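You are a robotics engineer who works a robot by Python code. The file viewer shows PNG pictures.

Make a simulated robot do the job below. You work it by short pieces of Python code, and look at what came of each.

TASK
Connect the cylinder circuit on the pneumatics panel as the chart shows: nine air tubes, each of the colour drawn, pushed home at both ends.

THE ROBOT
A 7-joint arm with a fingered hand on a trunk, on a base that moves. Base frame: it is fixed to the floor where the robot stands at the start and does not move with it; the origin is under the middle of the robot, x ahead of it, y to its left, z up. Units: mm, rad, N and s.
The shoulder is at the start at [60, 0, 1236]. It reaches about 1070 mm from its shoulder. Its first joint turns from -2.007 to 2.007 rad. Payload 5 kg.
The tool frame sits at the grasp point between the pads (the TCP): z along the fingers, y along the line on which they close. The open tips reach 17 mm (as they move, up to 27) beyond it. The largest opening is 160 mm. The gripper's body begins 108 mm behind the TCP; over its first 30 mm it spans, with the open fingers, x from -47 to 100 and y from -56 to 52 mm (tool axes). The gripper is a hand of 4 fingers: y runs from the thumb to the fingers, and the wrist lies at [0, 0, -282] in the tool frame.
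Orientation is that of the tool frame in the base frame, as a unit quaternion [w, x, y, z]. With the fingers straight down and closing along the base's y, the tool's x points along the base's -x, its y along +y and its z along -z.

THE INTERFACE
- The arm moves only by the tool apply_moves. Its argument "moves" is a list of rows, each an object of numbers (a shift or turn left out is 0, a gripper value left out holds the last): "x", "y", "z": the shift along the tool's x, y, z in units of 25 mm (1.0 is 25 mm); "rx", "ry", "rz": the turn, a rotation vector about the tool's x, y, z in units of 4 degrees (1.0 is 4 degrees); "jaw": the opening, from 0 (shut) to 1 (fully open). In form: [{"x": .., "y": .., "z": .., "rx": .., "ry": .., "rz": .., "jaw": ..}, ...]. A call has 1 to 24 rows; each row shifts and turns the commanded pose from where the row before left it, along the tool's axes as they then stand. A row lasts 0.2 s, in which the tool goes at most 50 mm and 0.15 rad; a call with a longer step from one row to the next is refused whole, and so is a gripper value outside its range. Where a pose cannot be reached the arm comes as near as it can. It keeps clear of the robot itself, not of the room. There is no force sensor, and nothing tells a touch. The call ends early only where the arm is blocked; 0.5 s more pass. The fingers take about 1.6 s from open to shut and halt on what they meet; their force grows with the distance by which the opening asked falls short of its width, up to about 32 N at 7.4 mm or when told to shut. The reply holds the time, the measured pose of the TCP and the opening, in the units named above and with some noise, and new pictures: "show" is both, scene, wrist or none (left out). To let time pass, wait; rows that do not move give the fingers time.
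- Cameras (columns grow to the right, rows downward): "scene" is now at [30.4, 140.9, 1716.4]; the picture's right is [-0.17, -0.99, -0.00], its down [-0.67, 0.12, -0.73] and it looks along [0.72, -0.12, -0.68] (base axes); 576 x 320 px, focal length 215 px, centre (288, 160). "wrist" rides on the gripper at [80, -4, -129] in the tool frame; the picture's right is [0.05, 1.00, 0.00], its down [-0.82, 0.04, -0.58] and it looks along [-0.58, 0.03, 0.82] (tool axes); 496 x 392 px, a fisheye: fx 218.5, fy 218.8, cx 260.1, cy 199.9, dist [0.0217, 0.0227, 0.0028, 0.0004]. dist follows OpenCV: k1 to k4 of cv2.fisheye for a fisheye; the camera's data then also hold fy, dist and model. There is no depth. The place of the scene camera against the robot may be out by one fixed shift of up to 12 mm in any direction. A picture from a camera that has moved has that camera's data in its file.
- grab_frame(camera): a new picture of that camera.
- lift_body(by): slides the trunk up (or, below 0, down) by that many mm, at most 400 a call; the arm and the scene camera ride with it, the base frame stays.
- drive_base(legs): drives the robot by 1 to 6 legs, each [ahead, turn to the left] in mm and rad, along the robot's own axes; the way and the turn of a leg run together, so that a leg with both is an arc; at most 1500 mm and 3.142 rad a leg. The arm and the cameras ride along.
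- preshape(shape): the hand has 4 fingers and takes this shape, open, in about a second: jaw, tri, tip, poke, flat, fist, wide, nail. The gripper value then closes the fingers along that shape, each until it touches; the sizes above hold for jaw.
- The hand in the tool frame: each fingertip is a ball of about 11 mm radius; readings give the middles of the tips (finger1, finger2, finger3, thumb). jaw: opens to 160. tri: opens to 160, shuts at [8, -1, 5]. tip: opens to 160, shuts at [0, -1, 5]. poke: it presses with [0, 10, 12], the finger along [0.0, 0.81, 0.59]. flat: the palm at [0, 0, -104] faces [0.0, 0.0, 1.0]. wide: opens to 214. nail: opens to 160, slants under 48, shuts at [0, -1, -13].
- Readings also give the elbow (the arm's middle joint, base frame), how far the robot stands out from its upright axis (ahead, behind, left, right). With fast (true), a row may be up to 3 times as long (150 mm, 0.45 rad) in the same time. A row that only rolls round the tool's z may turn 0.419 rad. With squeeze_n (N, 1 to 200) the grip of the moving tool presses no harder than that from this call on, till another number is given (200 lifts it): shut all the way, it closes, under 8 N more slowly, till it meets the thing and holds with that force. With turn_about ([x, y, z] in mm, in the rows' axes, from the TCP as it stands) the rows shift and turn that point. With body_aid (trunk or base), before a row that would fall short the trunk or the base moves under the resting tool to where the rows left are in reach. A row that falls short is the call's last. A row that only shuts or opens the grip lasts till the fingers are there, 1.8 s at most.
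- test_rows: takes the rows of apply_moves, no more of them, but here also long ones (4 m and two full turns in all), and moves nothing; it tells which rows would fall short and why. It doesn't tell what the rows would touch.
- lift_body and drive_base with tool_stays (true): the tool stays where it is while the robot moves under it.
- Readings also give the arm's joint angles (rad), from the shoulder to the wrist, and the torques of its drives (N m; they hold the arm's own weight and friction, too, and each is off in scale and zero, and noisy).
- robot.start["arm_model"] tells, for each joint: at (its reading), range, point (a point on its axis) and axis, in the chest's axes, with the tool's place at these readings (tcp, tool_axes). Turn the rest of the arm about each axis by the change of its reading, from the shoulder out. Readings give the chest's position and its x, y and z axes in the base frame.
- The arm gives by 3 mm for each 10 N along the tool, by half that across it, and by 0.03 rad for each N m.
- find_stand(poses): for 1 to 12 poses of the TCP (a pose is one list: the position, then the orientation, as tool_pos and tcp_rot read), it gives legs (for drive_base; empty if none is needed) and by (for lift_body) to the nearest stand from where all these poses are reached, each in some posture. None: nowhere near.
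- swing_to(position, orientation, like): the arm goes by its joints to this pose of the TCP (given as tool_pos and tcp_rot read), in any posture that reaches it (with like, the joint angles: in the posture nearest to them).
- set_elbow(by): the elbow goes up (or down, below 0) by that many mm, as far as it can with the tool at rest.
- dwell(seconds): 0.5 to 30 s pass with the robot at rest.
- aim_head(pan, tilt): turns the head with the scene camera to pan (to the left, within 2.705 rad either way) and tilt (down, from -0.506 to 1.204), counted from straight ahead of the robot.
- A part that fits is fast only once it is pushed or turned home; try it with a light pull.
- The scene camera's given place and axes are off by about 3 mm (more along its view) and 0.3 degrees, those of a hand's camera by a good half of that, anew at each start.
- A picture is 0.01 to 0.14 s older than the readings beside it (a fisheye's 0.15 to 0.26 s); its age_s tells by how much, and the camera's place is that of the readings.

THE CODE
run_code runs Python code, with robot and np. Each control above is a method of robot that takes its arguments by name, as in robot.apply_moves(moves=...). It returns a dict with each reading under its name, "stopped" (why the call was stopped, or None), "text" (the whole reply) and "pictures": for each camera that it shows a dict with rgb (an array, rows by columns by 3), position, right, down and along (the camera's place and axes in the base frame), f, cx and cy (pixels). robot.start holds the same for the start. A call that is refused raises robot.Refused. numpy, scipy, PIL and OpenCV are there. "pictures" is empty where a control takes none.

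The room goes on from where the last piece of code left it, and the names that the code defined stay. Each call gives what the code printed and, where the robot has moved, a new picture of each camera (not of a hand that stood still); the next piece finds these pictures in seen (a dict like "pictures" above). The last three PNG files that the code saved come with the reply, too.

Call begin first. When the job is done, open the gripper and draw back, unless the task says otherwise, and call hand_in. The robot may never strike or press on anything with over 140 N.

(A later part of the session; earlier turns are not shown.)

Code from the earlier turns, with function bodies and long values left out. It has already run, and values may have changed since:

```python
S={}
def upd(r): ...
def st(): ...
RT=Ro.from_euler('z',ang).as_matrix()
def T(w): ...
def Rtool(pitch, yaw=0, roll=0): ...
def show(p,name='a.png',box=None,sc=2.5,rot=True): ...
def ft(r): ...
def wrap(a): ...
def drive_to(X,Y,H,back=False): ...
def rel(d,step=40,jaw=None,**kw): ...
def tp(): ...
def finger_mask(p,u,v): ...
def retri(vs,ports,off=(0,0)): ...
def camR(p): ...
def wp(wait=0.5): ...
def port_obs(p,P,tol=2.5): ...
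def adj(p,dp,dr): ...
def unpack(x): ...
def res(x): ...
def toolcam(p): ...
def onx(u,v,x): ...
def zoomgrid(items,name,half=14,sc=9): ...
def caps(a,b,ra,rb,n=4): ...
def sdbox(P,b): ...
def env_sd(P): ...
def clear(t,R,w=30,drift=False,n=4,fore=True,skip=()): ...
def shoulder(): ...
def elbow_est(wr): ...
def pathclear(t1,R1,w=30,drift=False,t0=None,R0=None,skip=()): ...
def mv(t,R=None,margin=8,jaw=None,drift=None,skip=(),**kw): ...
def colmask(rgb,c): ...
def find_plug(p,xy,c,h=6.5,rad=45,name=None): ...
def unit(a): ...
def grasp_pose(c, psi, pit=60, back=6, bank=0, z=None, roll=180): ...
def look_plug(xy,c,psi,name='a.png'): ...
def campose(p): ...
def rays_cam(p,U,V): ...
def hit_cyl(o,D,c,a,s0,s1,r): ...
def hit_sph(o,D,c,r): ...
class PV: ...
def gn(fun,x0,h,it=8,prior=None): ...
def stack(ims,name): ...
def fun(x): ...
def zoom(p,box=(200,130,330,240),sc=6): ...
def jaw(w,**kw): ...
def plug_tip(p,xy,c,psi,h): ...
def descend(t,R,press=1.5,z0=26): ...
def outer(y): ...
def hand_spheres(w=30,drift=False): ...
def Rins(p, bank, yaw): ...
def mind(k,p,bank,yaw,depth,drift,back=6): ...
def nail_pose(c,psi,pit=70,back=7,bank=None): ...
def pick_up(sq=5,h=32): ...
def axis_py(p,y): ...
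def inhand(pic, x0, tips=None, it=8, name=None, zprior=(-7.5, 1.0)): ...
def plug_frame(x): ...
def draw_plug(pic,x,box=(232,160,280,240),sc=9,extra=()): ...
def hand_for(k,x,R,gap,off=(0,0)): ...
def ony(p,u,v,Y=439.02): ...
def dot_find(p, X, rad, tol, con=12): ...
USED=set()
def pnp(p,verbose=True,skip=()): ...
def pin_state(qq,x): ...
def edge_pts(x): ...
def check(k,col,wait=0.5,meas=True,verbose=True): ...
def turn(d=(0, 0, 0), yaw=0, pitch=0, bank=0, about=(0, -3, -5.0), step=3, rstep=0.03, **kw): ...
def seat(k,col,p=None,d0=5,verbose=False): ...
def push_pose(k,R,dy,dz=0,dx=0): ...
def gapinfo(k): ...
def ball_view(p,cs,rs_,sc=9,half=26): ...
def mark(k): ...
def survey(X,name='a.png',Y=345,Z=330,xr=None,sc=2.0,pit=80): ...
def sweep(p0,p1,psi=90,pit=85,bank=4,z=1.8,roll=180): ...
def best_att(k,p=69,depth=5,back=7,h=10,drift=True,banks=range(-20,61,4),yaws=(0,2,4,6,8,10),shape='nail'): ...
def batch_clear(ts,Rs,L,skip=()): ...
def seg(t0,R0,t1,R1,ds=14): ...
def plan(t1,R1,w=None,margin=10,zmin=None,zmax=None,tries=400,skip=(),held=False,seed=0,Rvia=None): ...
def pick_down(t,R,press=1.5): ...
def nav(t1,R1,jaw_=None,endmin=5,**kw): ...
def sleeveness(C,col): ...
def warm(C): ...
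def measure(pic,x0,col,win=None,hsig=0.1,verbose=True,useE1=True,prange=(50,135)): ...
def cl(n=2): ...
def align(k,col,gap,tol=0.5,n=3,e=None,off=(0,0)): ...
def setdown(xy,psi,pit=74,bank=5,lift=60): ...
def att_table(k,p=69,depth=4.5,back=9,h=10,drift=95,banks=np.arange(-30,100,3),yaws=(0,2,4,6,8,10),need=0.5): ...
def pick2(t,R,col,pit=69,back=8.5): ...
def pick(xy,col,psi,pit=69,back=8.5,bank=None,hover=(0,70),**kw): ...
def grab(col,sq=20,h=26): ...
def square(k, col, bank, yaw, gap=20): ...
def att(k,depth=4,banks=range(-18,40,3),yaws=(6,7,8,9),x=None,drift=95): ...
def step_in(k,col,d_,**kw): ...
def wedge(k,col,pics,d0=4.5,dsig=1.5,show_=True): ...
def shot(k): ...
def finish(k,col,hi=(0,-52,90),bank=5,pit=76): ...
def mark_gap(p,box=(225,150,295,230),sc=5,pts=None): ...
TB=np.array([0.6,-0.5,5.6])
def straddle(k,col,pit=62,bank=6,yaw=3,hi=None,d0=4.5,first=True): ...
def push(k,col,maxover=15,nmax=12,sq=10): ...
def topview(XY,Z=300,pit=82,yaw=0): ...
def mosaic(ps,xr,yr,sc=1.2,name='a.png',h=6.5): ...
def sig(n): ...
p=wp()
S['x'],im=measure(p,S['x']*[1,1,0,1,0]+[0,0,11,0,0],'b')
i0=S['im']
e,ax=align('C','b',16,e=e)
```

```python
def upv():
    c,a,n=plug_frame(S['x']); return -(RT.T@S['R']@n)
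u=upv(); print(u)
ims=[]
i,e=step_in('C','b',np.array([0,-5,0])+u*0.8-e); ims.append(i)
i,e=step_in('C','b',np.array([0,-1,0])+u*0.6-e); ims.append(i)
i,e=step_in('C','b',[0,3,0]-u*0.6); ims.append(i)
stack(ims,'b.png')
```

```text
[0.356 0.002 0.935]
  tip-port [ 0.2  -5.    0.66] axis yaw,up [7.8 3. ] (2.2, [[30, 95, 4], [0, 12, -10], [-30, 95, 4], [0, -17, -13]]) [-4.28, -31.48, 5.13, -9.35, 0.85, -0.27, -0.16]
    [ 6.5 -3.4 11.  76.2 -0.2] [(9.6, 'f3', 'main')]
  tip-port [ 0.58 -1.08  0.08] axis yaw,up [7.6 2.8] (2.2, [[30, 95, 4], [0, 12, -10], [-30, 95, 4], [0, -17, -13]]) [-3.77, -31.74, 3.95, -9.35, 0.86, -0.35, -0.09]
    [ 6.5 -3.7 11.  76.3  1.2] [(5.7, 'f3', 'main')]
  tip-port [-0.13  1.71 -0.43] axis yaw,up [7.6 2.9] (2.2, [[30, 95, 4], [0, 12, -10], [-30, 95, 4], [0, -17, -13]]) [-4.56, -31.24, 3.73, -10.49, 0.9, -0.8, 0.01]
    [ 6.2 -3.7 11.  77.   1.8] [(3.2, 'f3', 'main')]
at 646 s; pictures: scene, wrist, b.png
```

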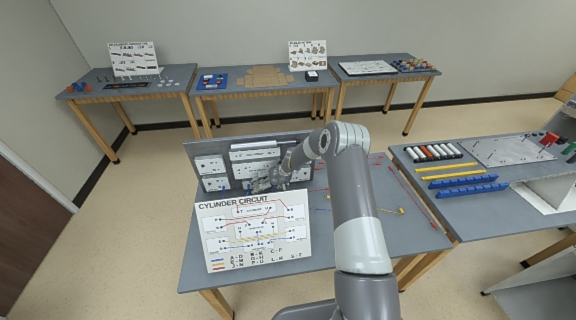

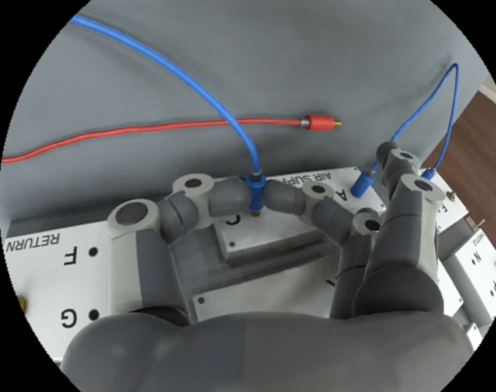

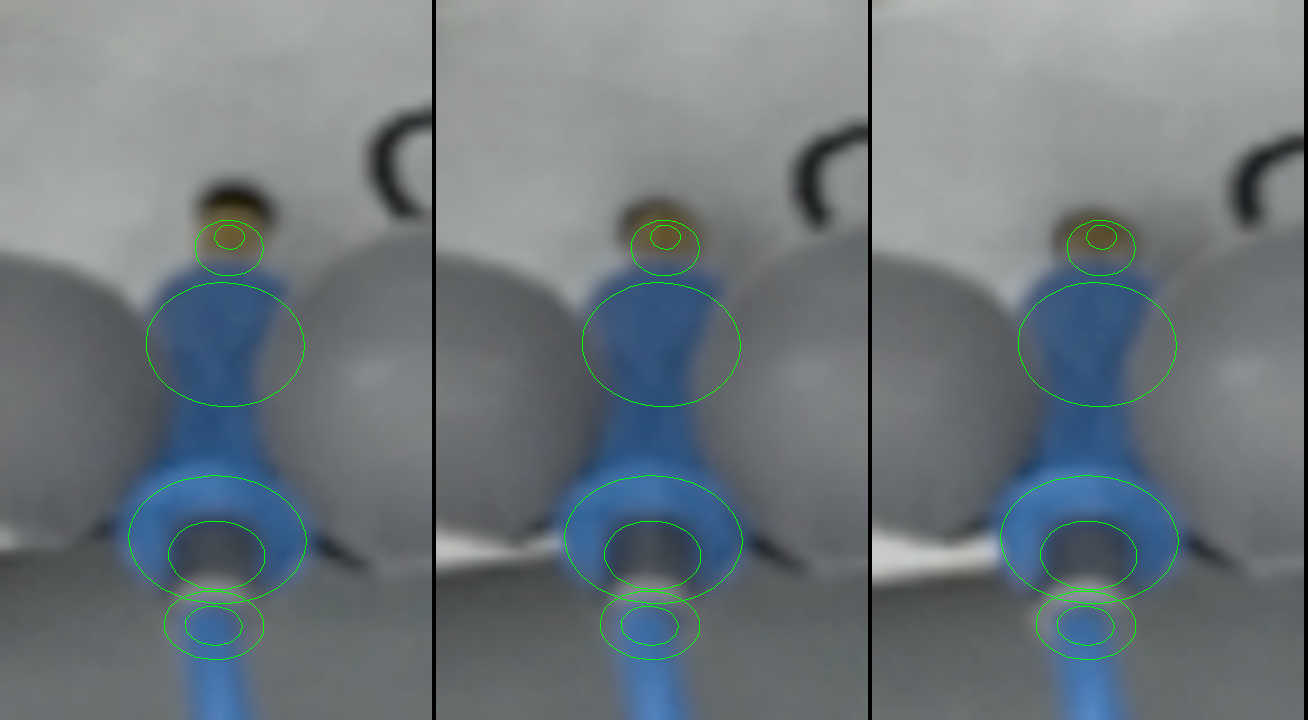

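```python
ims=[]
i,e=step_in('C','b',[0,2.2,0.2],yaw=0.7); ims.append(i)
i,e=step_in('C','b',[0,2.0,0.2],yaw=0.7); ims.append(i)
stack(ims,'b.png')
```

```text
tip-port [-0.44  2.55 -0.71] axis yaw,up [8.7 2.9] (2.2, [[30, 95, 4], [0, 12, -10], [-30, 95, 4], [0, -17, -13]]) [-3.3, -33.11, 4.99, -12.04, 1.09, -1.38, -0.08]
    [ 5.9 -3.6 11.  77.9  1.7] [(3.8, 'f3', 'air')]
  tip-port [-0.47  2.93 -0.5 ] axis yaw,up [9.2 2.7] (2.0, [[30, 95, 4], [0, 12, -10], [-30, 95, 4], [0, -17, -13]]) [-4.51, -34.69, 5.47, -14.27, 1.27, -1.77, -0.1]
    [ 6.  -3.7 11.  77.6  1.8] [(4.0, 'f3', 'main')]
at 649 s; pictures: scene, wrist, b.png
```

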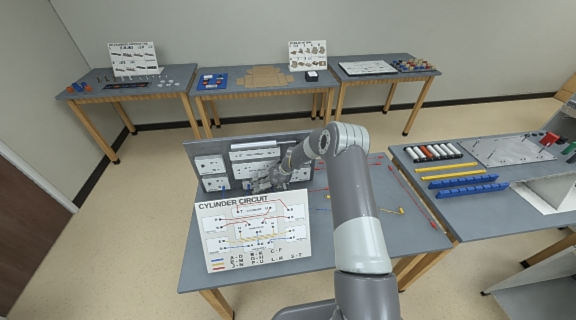

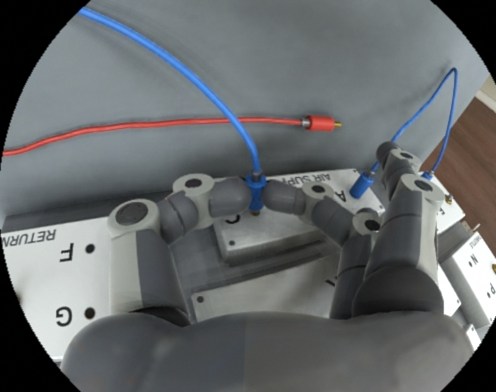

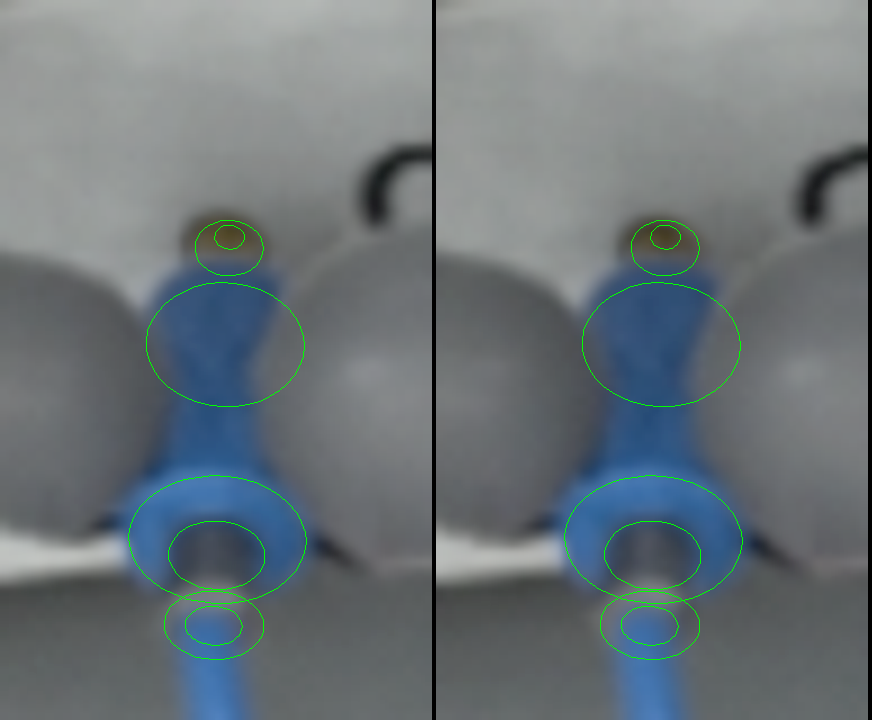

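```python
ims=[]
i,e=step_in('C','b',[0.3,1.5,0.2],yaw=-1.2); ims.append(i)
i,e=step_in('C','b',[0.3,2.0,0.2]); ims.append(i)
stack(ims,'b.png')
```

```text
tip-port [-0.47  3.74 -0.37] axis yaw,up [7.9 2.9] (2.0, [[30, 95, 4], [0, 12, -10], [-30, 95, 4], [0, -17, -13]]) [-3.36, -36.17, 5.28, -15.47, 1.2, -2.56, -0.08]
    [ 6.1 -3.7 11.  77.8  1.2] [(1.6, 'f3', 'main')]
  tip-port [-0.42  4.16 -0.52] axis yaw,up [8.  2.8] (2.1, [[30, 95, 4], [0, 12, -10], [-30, 95, 4], [0, -17, -13]]) [-2.05, -36.41, 4.03, -17.51, 1.35, -3.39, -0.13]
    [ 6.  -3.7 11.  77.8  2.3] [(1.3, 'f3', 'main')]
at 651 s; pictures: scene, wrist, b.png
```

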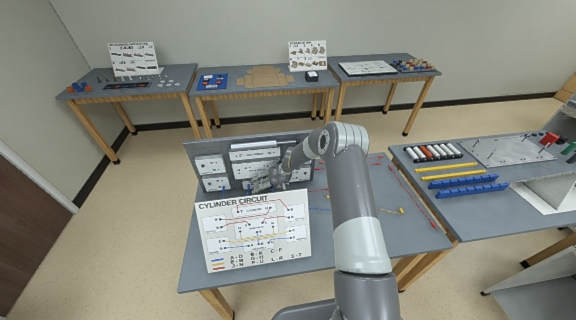

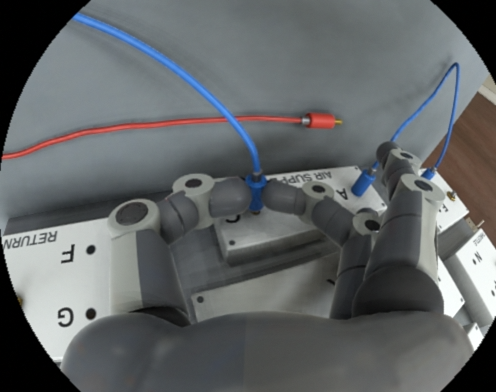

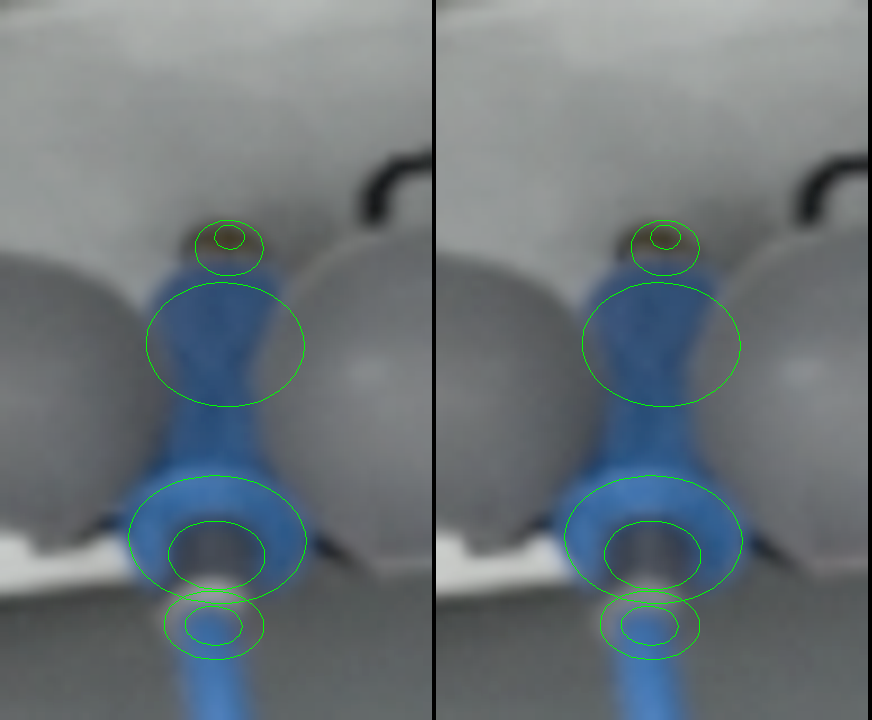

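```python
i,e=step_in('C','b',[0,-5.0,0]); ims=[i]
jaw(22); S['drift']=False; robot.dwell(seconds=0.5)
u=upv(); turn(u*26+[0,-8,0],step=6)
s=shot('C'); z,m=wedge('C','b',[s],d0=4.,dsig=3); stack(ims+S['wim'],'b.png'); show(s[0],'a.png',sc=2)
```

```text
tip-port [-0.5   4.03 -0.11] axis yaw,up [7.9 2.9] (1.7, [[30, 95, 4], [0, 12, -10], [-30, 95, 4], [0, -17, -13]]) [-4.15, -34.36, 4.46, -13.29, 0.99, -1.86, -0.04]
    [ 6.4 -3.6 11.  76.8  1.8] [(1.3, 'f3', 'main')]
wedge C d,dx,dz [ 5.3  2.9 -2.9] misfit 0.02
at 656 s; pictures: scene, wrist, b.png, a.png
```

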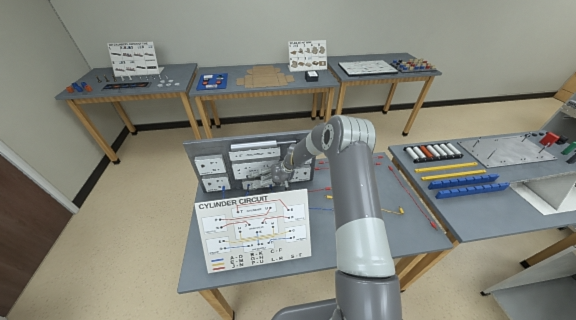

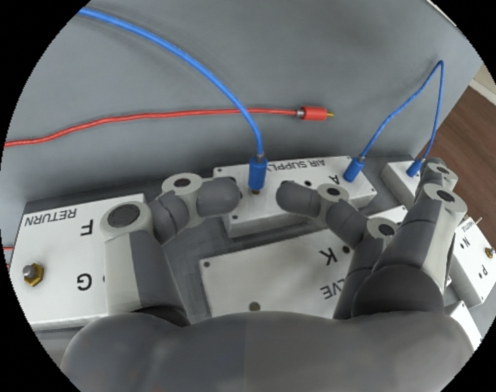

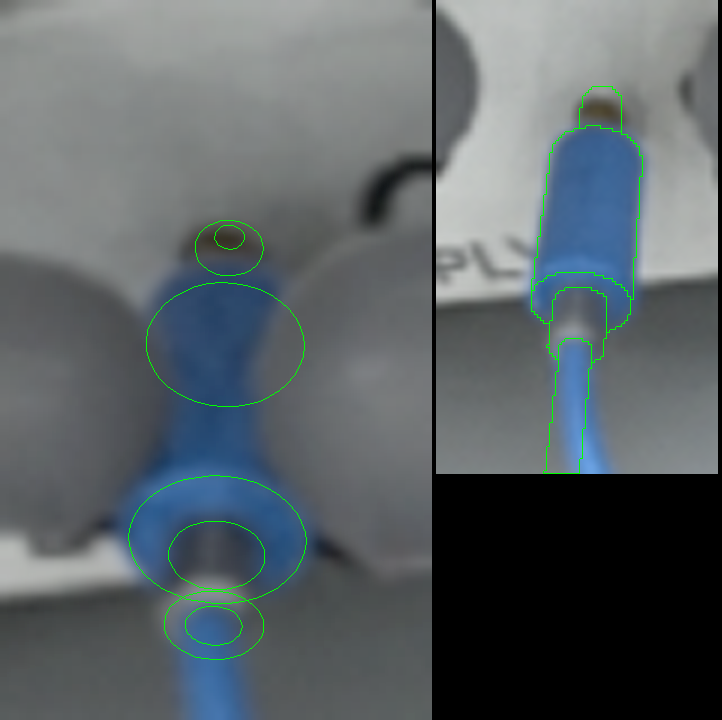

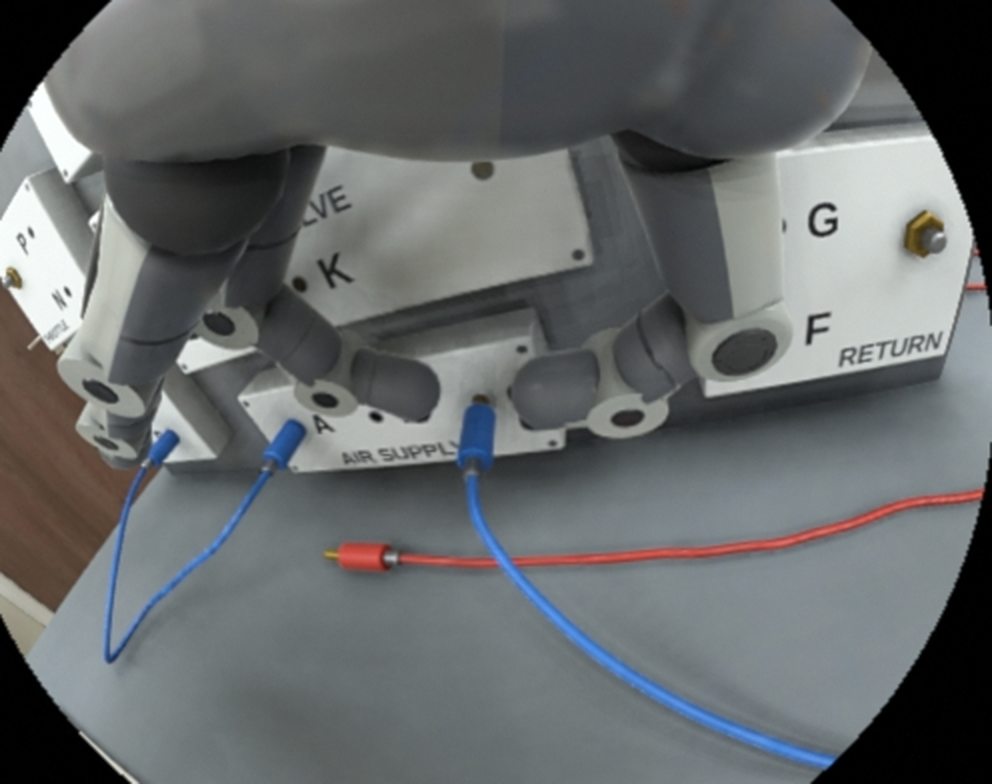

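```python
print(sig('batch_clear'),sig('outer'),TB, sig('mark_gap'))
def att2(k,pits=(56,62,68),banks=np.arange(-24,46,3),yaws=(0,3,6),drift='both'):
    S['shape_model']='tip'
    try:
        L,N=hand_spheres(8,drift); Lo,No=hand_spheres(22,False); m=np.isin(N,['f2tip','thtip']); 
        for p_ in pits:
            for yw in yaws:
                Rs=np.array([Rins(p_,b,yw) for b in banks])
                C=np.min([batch_clear(np.array([push_pose(k,R,g) for R in Rs]),Rs,LL) for g,LL in((-32,L),(-40,L),(-47,L),(-47,Lo))],0)
                o=np.argsort(-C)[:5]; print(k,'pit',p_,'yaw',yw,[(int(banks[i]),round(float(C[i]),1)) for i in o])
    finally: S['shape_model']=None
att2('C')
```

```text
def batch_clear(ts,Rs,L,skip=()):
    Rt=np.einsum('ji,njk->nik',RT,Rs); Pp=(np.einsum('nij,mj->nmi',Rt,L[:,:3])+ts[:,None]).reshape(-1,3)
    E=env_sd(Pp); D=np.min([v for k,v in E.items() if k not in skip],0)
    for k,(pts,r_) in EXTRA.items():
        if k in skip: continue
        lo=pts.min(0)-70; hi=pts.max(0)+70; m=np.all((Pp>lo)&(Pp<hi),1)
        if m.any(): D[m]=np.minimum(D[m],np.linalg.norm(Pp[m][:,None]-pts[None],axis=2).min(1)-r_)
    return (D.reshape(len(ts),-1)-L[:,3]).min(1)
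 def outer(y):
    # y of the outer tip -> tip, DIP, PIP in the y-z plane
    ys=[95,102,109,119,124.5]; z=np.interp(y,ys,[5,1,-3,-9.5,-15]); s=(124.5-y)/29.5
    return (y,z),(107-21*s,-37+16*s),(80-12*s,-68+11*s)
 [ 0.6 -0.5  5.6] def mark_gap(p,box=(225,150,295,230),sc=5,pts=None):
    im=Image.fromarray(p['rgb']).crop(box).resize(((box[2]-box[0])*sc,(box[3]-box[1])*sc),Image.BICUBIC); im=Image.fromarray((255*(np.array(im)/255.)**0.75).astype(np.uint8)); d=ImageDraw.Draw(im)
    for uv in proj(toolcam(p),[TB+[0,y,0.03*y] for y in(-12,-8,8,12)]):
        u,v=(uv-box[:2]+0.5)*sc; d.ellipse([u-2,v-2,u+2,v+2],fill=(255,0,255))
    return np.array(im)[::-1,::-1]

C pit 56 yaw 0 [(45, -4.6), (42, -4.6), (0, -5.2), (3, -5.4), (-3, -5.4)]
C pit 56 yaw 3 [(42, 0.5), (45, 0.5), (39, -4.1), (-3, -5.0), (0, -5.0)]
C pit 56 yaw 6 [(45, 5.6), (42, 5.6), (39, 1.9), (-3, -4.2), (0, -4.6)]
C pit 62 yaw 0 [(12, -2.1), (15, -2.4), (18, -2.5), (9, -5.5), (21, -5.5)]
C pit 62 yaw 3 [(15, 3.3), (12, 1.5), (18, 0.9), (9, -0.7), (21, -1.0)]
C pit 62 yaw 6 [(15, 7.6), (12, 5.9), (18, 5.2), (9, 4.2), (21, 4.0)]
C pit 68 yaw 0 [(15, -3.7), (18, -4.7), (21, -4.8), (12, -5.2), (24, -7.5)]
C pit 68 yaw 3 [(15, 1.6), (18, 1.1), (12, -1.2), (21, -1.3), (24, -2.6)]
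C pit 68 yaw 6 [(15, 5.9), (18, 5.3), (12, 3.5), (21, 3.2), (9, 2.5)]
at 656 s; pictures: none, as the robot has not moved
```

```python
ims=straddle('C','b',pit=62,bank=15,yaw=4,d0=5.); stack(ims,'b.png'); show(S['pic'],'a.png',sc=2)
```

```text
wedge C d,dx,dz [ 5.6  3.4 -3.4] misfit 0.03
wedge C d,dx,dz [ 5.7  3.4 -2.8] misfit 0.03
wedge C d,dx,dz [ 5.8  3.2 -2.4] misfit 0.03
gap [  4.2 -45.   -3.1] want [  4.  -44.4  -3. ] [(18.8, 'wrist', 'chart'), (24.5, 'f3', 'main')]
at 667 s; pictures: scene, wrist, b.png, a.png
```

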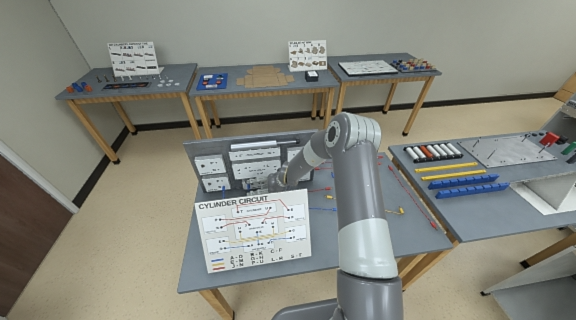

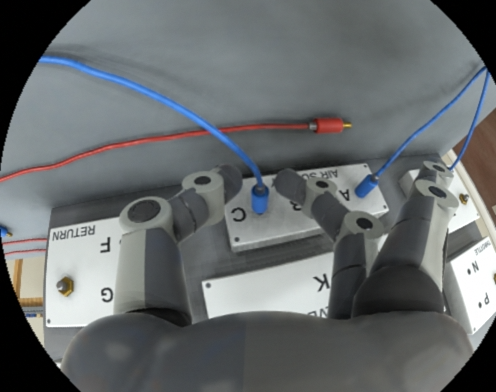

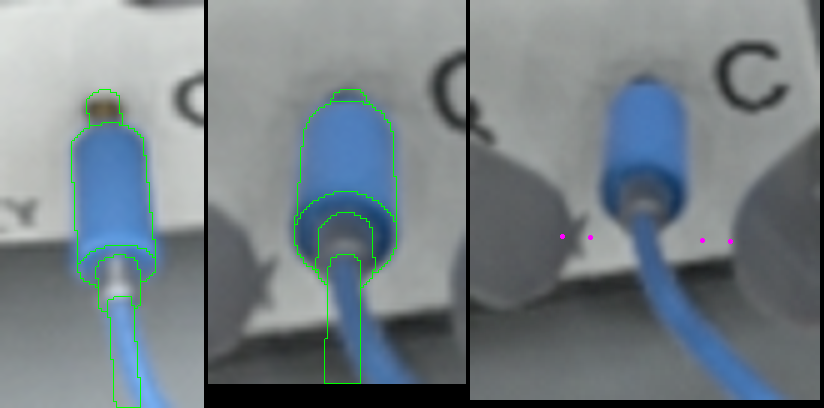

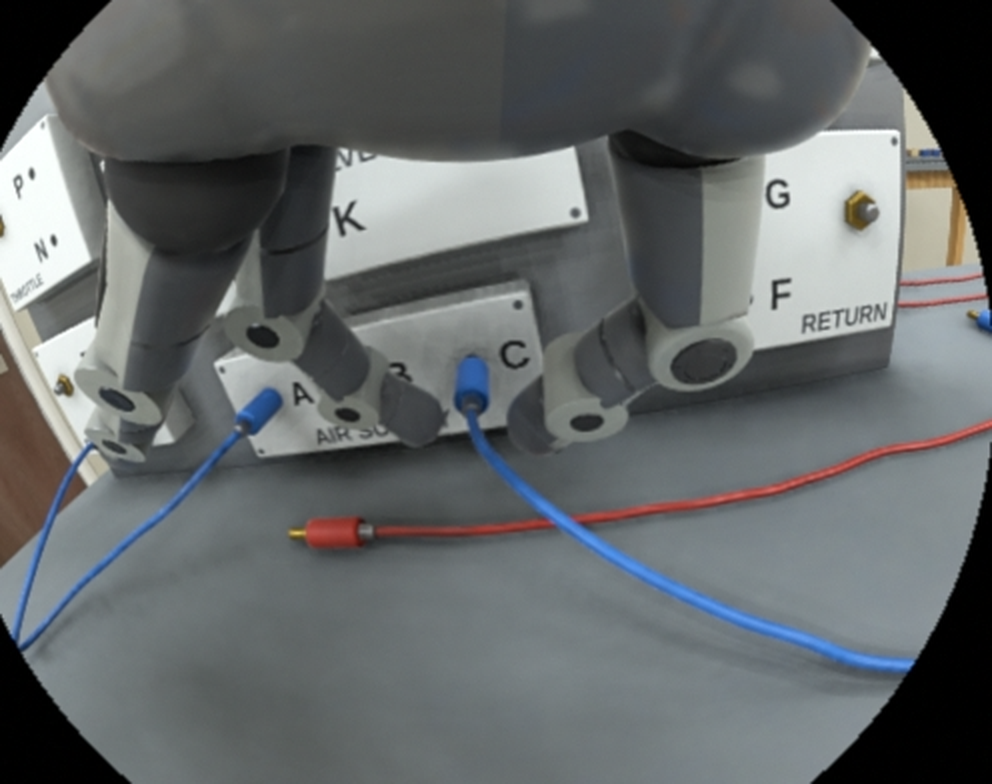

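```python
turn([0,0,1.2]); shot('C')
home,ims=push('C','b'); stack(ims,'b.png')
```

```text
clamp w 2.4 [  4.2 -45.2  -2.2]
(2.8,-44.6,-0.6) ov3 w2.4 j-1.0 | (1.2,-41.5,-0.3) ov3 w2.4 j-1.2 | (0.9,-40.3,-0.3) ov5 w2.4 j-1.6 | (0.3,-38.7,-0.4) ov6 w2.4 j-2.5 | (-0.2,-34.7,-0.4) ov5 w2.5 j-2.0 | (-0.2,-34.3,-0.7) ov8 w2.5 j-2.9 | (-0.2,-34.0,-0.9) ov10 w2.3 j-3.6 (6.3, 'f3', 'air')
home
at 681 s; pictures: scene, wrist, b.png
```

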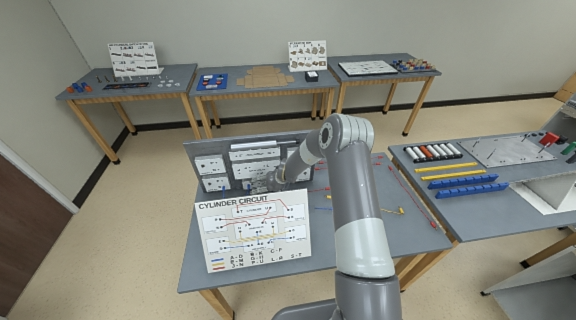

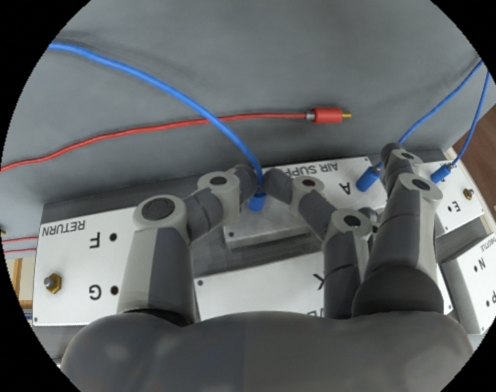

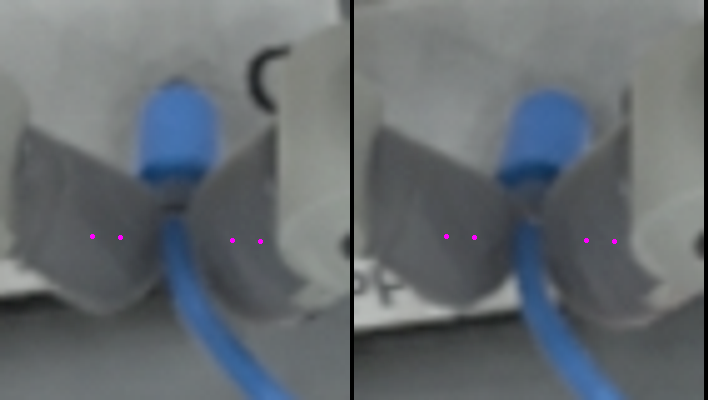

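```python
im=finish('C','b',bank=8); stack([im]+S['wim'],'b.png'); print(USED)
upd(robot.preshape(shape='nail')) if False else None
```

```text
wedge C d,dx,dz [14.1  0.5 -0.3] misfit 0.03
seat C depth 13.9 [13.9 14.1 13.5] view 54
{'C', 'A', 'D'}
at 687 s; pictures: scene, wrist, b.png
```

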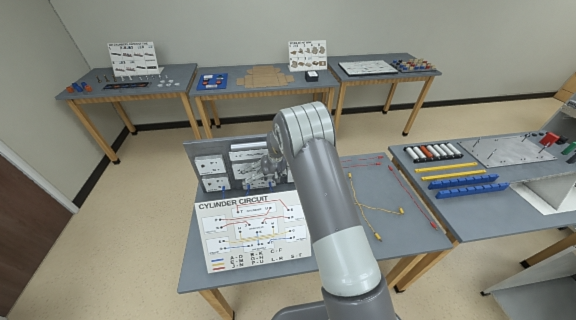

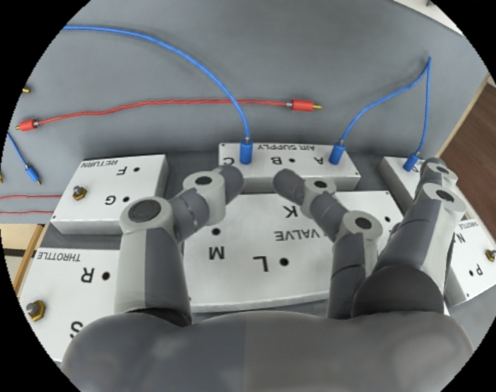

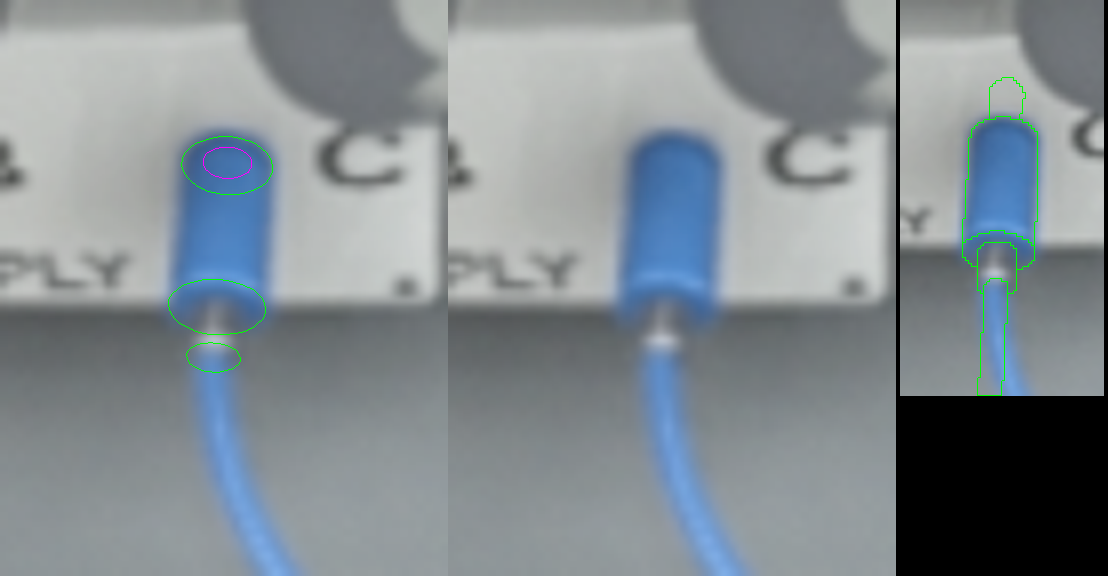

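```python
def tonail():
    S['shape_model']='tip'; c=clear(T(S['p']),S['R'],160,False,n=1); S['shape_model']=None; assert c[0][0]>3,c
    upd(robot.preshape(shape='nail')); jaw(24)
nav([620,300,220],Rtool(82,0,180)); tonail()
p=topview((660,300),220); mosaic([p],(380,900),(130,480),sc=2); show(p,'b.png',sc=2)
```

```text
at 694 s; pictures: scene, wrist, a.png, b.png
```

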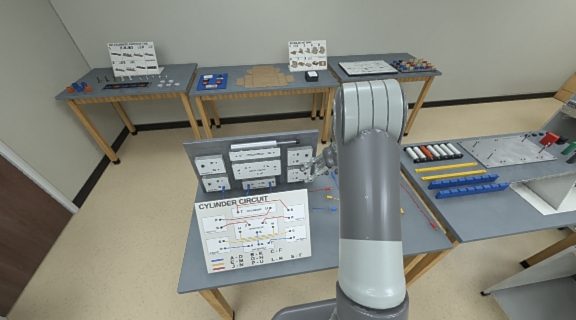

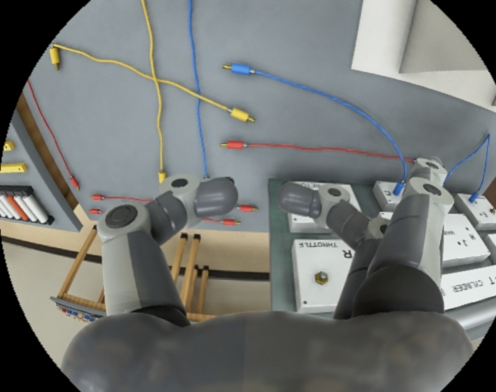

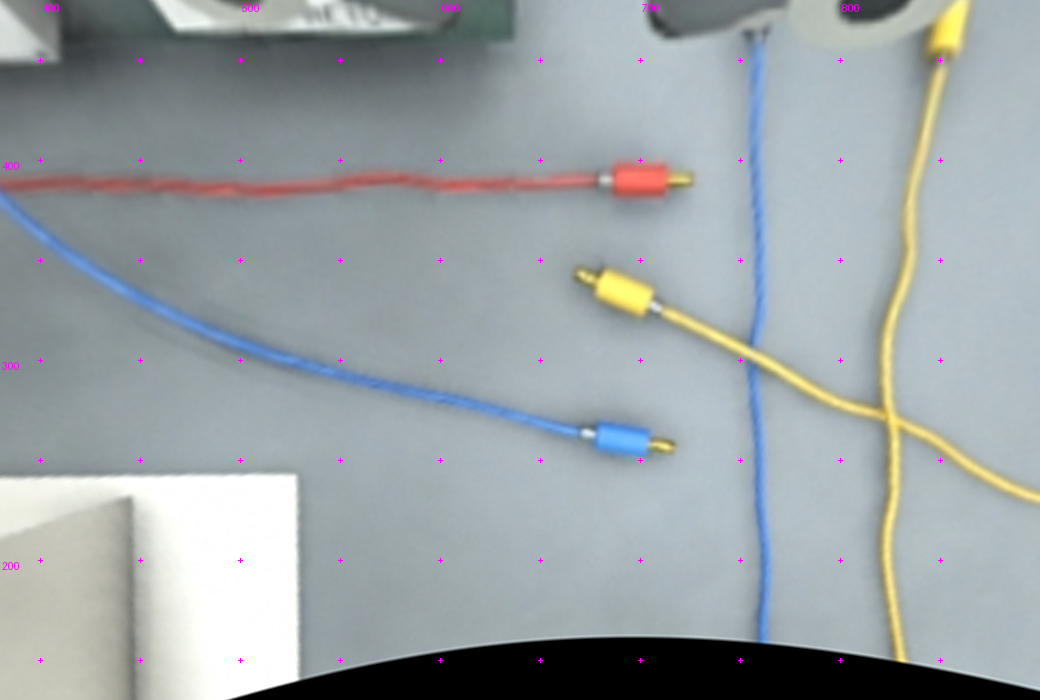

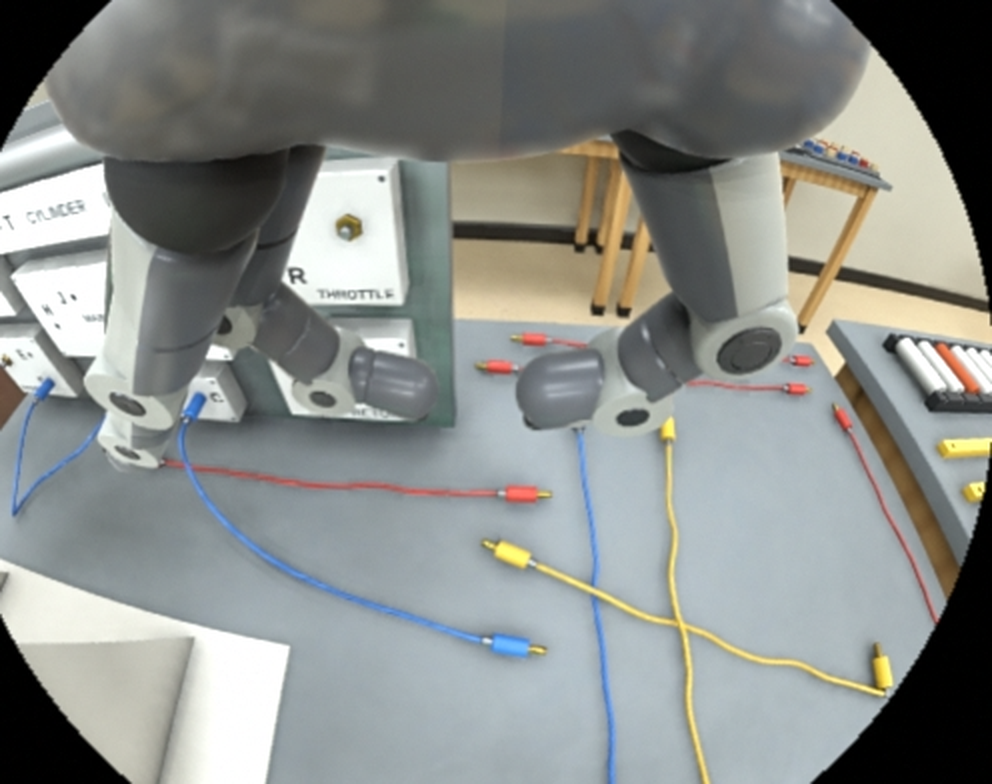

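```python
att_table('F',p=69); att_table('F',p=73,back=8)
pick((691,260),'b',-8,pit=71,bank=5); stack([S['im']],'b.png'); show(S['pre'],'c.png',sc=2)
```

```text
F y2:57..57 y4:54..63 y6:54..66 y8:12..18,51..66
F y2:57..57 y4:57..63 y6:54..66 y8:15..21,54..66
plug [692.1 258.4] -9.4 29.1 14.3
go err [-0.332 -2.938 -1.256] 0.004
down [-1.4 -0.5  0.4] [ 1.6 -1.2  1.1] [-4.21, -25.75, -9.05, -4.94, 0.55, -0.84, -0.17]
plug in hand [ 7.8 -2.3  9.  70.8 -0.4] res [ 0.2 -0.5 -1.9  1.5] w 5.8 21.0
at 703 s; pictures: scene, wrist, a.png, b.png, c.png
```

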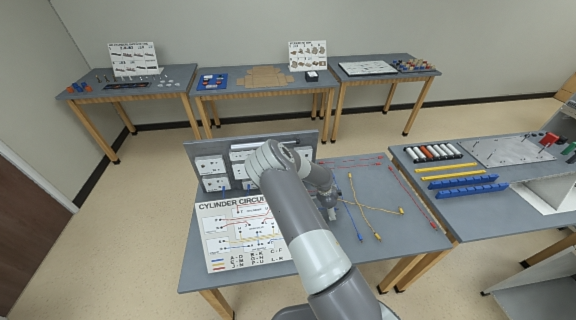

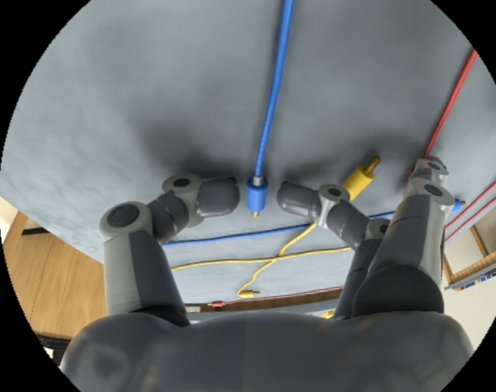

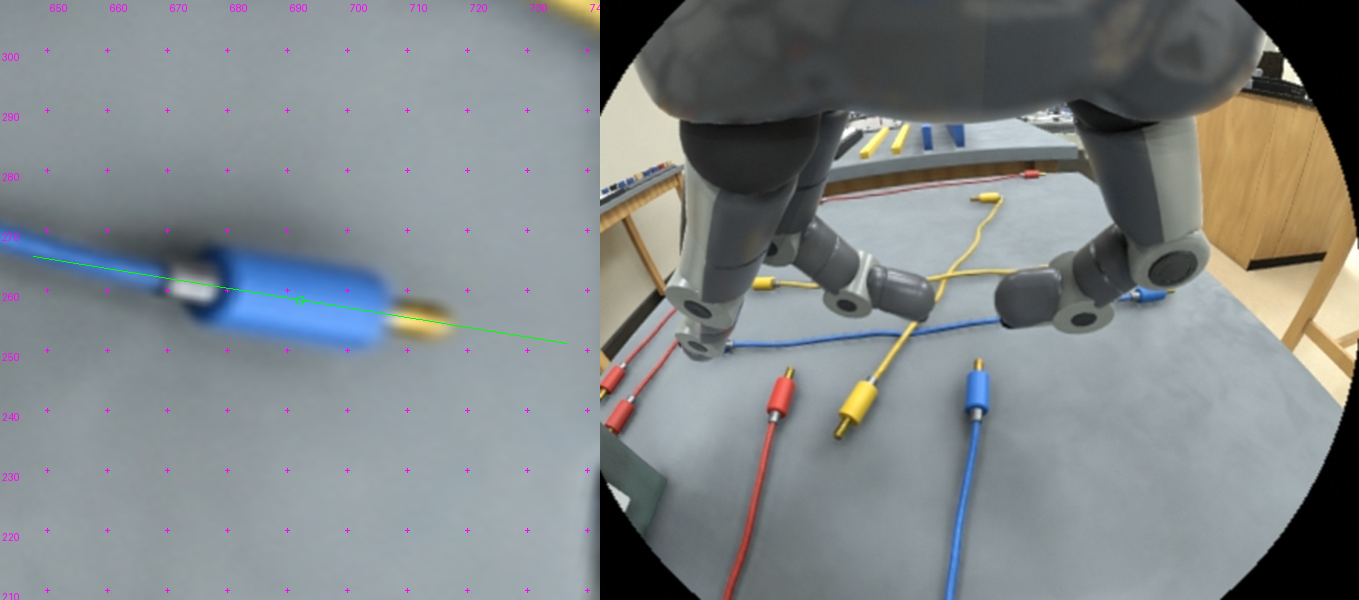

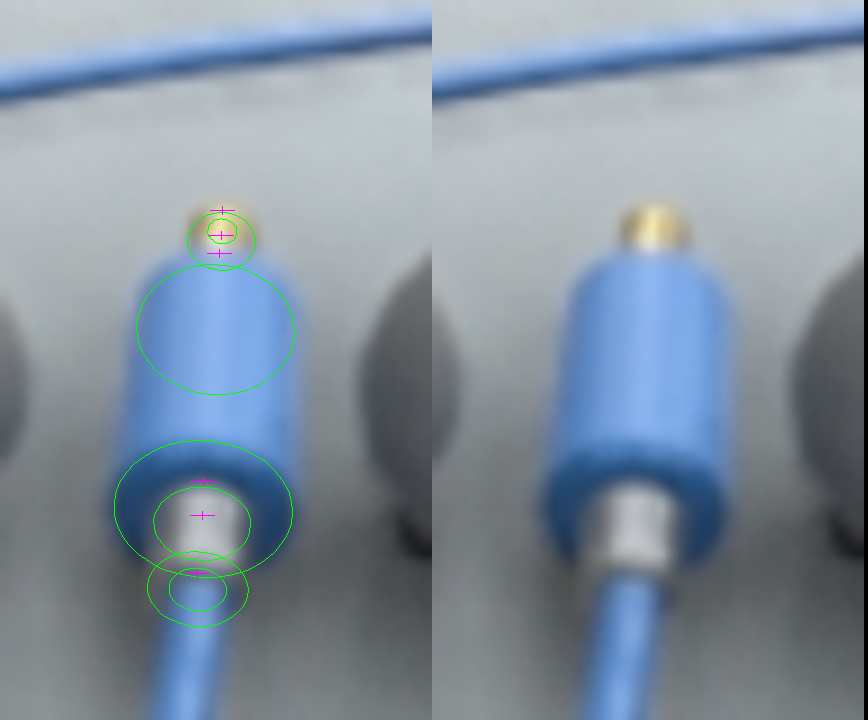

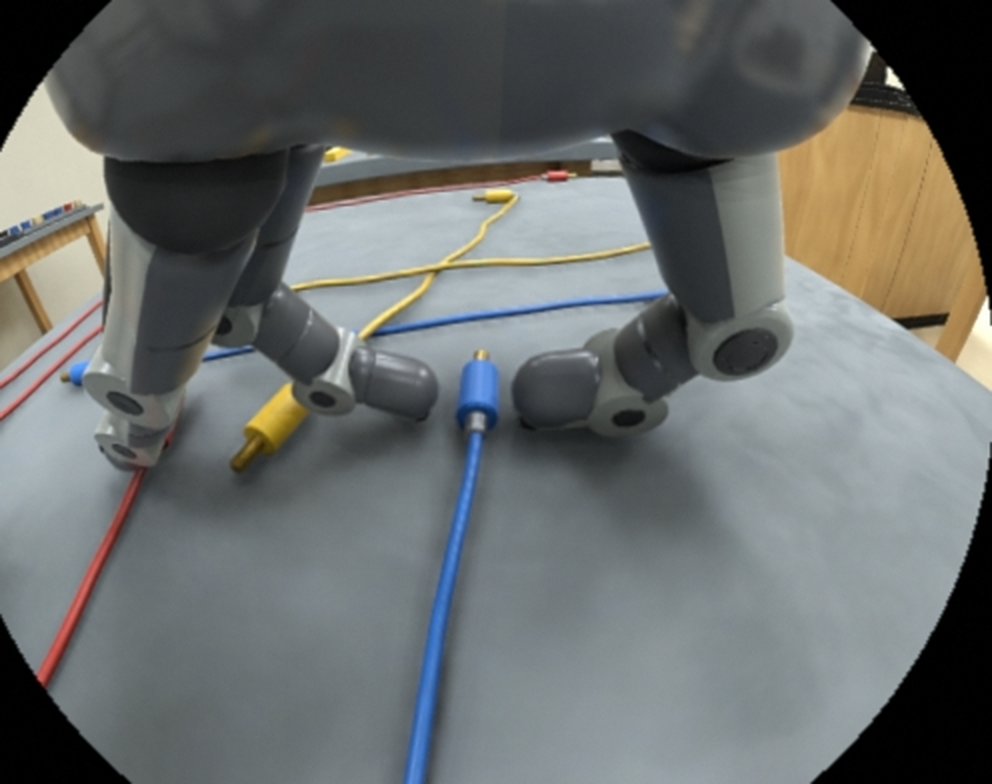

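```python
im=grab('b',sq=22); stack([im],'b.png')
att('F',banks=range(0,50,3),yaws=(6,8,10))
```

```text
(704.8, 8.1, [[30, 116, -7], [0, 12, -13], [-30, 114, -6], [-1, -18, -14]])
(707.2, 6.3, [[30, 112, -5], [0, 12, -12], [-30, 110, -4], [-1, -18, -14]])
(709.0, 4.2, [[30, 98, 3], [0, 10, -13], [-30, 95, 4], [-1, -18, -14]])
plug in hand [ 5.1 -4.1 10.  77.   0.8] res [ 0.2 -0.3 -1.2  1.1] w 5.8 19.4
F yaw 6 [(15, -3.4), (18, -4.0), (21, -4.5), (24, -5.3)]
F yaw 8 [(18, -0.9), (15, -0.9), (21, -1.2), (24, -2.2)]
F yaw 10 [(48, 0.4), (36, 0.4), (42, 0.4), (39, 0.4)]
at 709 s; pictures: scene, wrist, b.png
```

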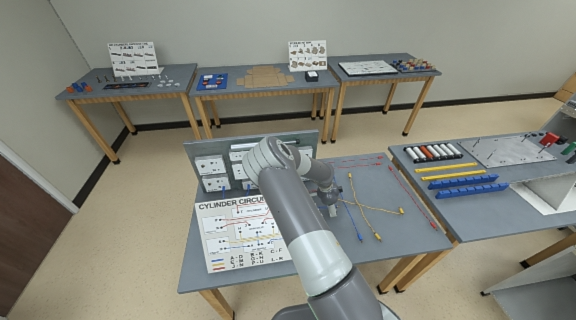

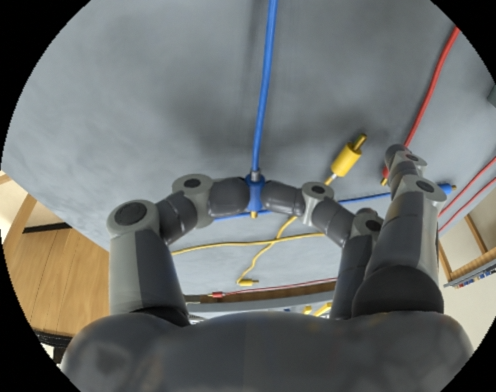

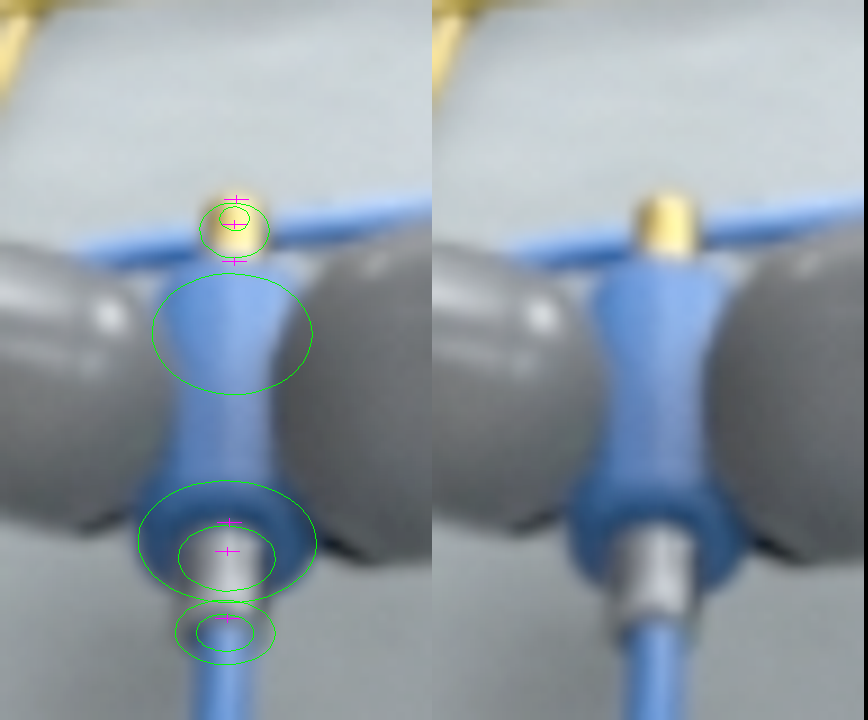

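```python
def att3(k,depth=4.5,banks=np.arange(-30,76,3),yaws=(2,4,6,8),dps=(0,-3),x=None,drift=95,n=4):
    x=S['x'] if x is None else x; L,N=hand_spheres(5,drift)
    for dp in dps:
        for yw in yaws:
            Rs=np.array([Rins(x[3]+dp,b,yw) for b in banks]); C=np.minimum(*[batch_clear(np.array([hand_for(k,x,R,g) for R in Rs]),Rs,L) for g in(-depth,20)])
            o=np.argsort(-C)[:n]; R=Rs[o[0]]
            print(k,'dp',dp,'yaw',yw,[(int(banks[i]),round(float(C[i]),1)) for i in o],clear(hand_for(k,x,R,-depth),R,5,drift,n=2))
att3('F')
```

```text
F dp 0 yaw 2 [(57, -1.2), (60, -1.7), (63, -2.8), (66, -3.6)] [(-1.2, 'f3', 'thrR'), (0.4, 'f3', 'main')]
F dp 0 yaw 4 [(57, 0.5), (60, -0.2), (63, -1.1), (66, -1.8)] [(0.5, 'f3', 'main'), (0.8, 'f3', 'thrR')]
F dp 0 yaw 6 [(60, 2.0), (57, 1.4), (63, 1.2), (66, 0.1)] [(2.0, 'f3', 'thrR'), (5.6, 'f3', 'main')]
F dp 0 yaw 8 [(60, 4.5), (63, 3.7), (57, 3.2), (66, 2.5)] [(4.5, 'f3', 'thrR'), (7.0, 'f3', 'main')]
F dp -3 yaw 2 [(57, 0.1), (60, -1.1), (63, -2.1), (66, -2.9)] [(0.1, 'f3', 'thrR'), (0.4, 'f3', 'main')]
F dp -3 yaw 4 [(60, 0.7), (57, 0.5), (63, -0.2), (66, -1.5)] [(0.7, 'f3', 'thrR'), (4.9, 'f3', 'main')]
F dp -3 yaw 6 [(60, 3.0), (63, 1.9), (57, 1.5), (66, 0.5)] [(3.0, 'f3', 'thrR'), (5.6, 'f3', 'main')]
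F dp -3 yaw 8 [(60, 5.6), (63, 4.2), (57, 3.2), (66, 3.0)] [(5.6, 'f3', 'thrR'), (7.0, 'f3', 'main')]
at 709 s; pictures: none, as the robot has not moved
```

```python
x=S['x']
mv([660,275,60],step=12,skip=('table','cbase'))
nav([590,320,80],Rins(x[3],30,0),step=12,rstep=0.08,held=True)
p=wp(); S['x'],im=measure(p,S['x'],'b'); st()
e,ax=square('F','b',60,6,gap=28); print(cl()); st(); stack([im,S['im']],'b.png'); show(S['pic'],'a.png',sc=2); _=pnp(S['pic'])
```

```text
plug in hand [ 3.8 -3.5 10.  78.  -0.5] res [ 0.2 -0.6 -0.2  0.3] w 7.3 19.9
time 715.8 | tool_pos [1228.4, 82.5, 880.3] | tcp_rot [0.135, 0.738, -0.615, -0.242] | width 2.2 | joint angles [0.726, 1.023, 0.494, 1.627, 0.096, 0.674, -2.358] | elbow [1449.1, -203.5, 1407.4] | robot x, y, heading [1322.7, -581.2, 1.812] | stands out [710.0, 302.0, 345.0, 345.0] | trunk travel left (down, up) [-844.0, 146.0] | 
  tip-port [  1.36 -27.65  -1.79] axis yaw,up [4.  5.3] (2.3, [[30, 94, 6], [0, 13, -11], [-31, 94, 5], [-1, -17, -13]]) [-4.32, -31.68, 9.9, -6.1, 1.78, 0.98, -0.01]
[(11.9, 'th', 'table'), (28.7, 'f3', 'main')]
time 718.5 | tool_pos [1138.9, 126.0, 861.9] | tcp_rot [0.324, 0.676, -0.526, -0.402] | width 2.3 | joint angles [0.747, 1.494, 0.695, 1.129, 0.061, 1.168, -2.698] | elbow [1469.9, -169.0, 1238.7] | robot x, y, heading [1322.7, -581.2, 1.812] | stands out [763.0, 302.0, 345.0, 345.0] | trunk travel left (down, up) [-844.0, 146.0] | 
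pnp [ 4.5 -0.3 -1.1] {'F': 0.1, 'G': 0.0, 'ret01': 0.2, 'cyl11': 0.0}
at 718 s; pictures: scene, wrist, b.png, a.png
```

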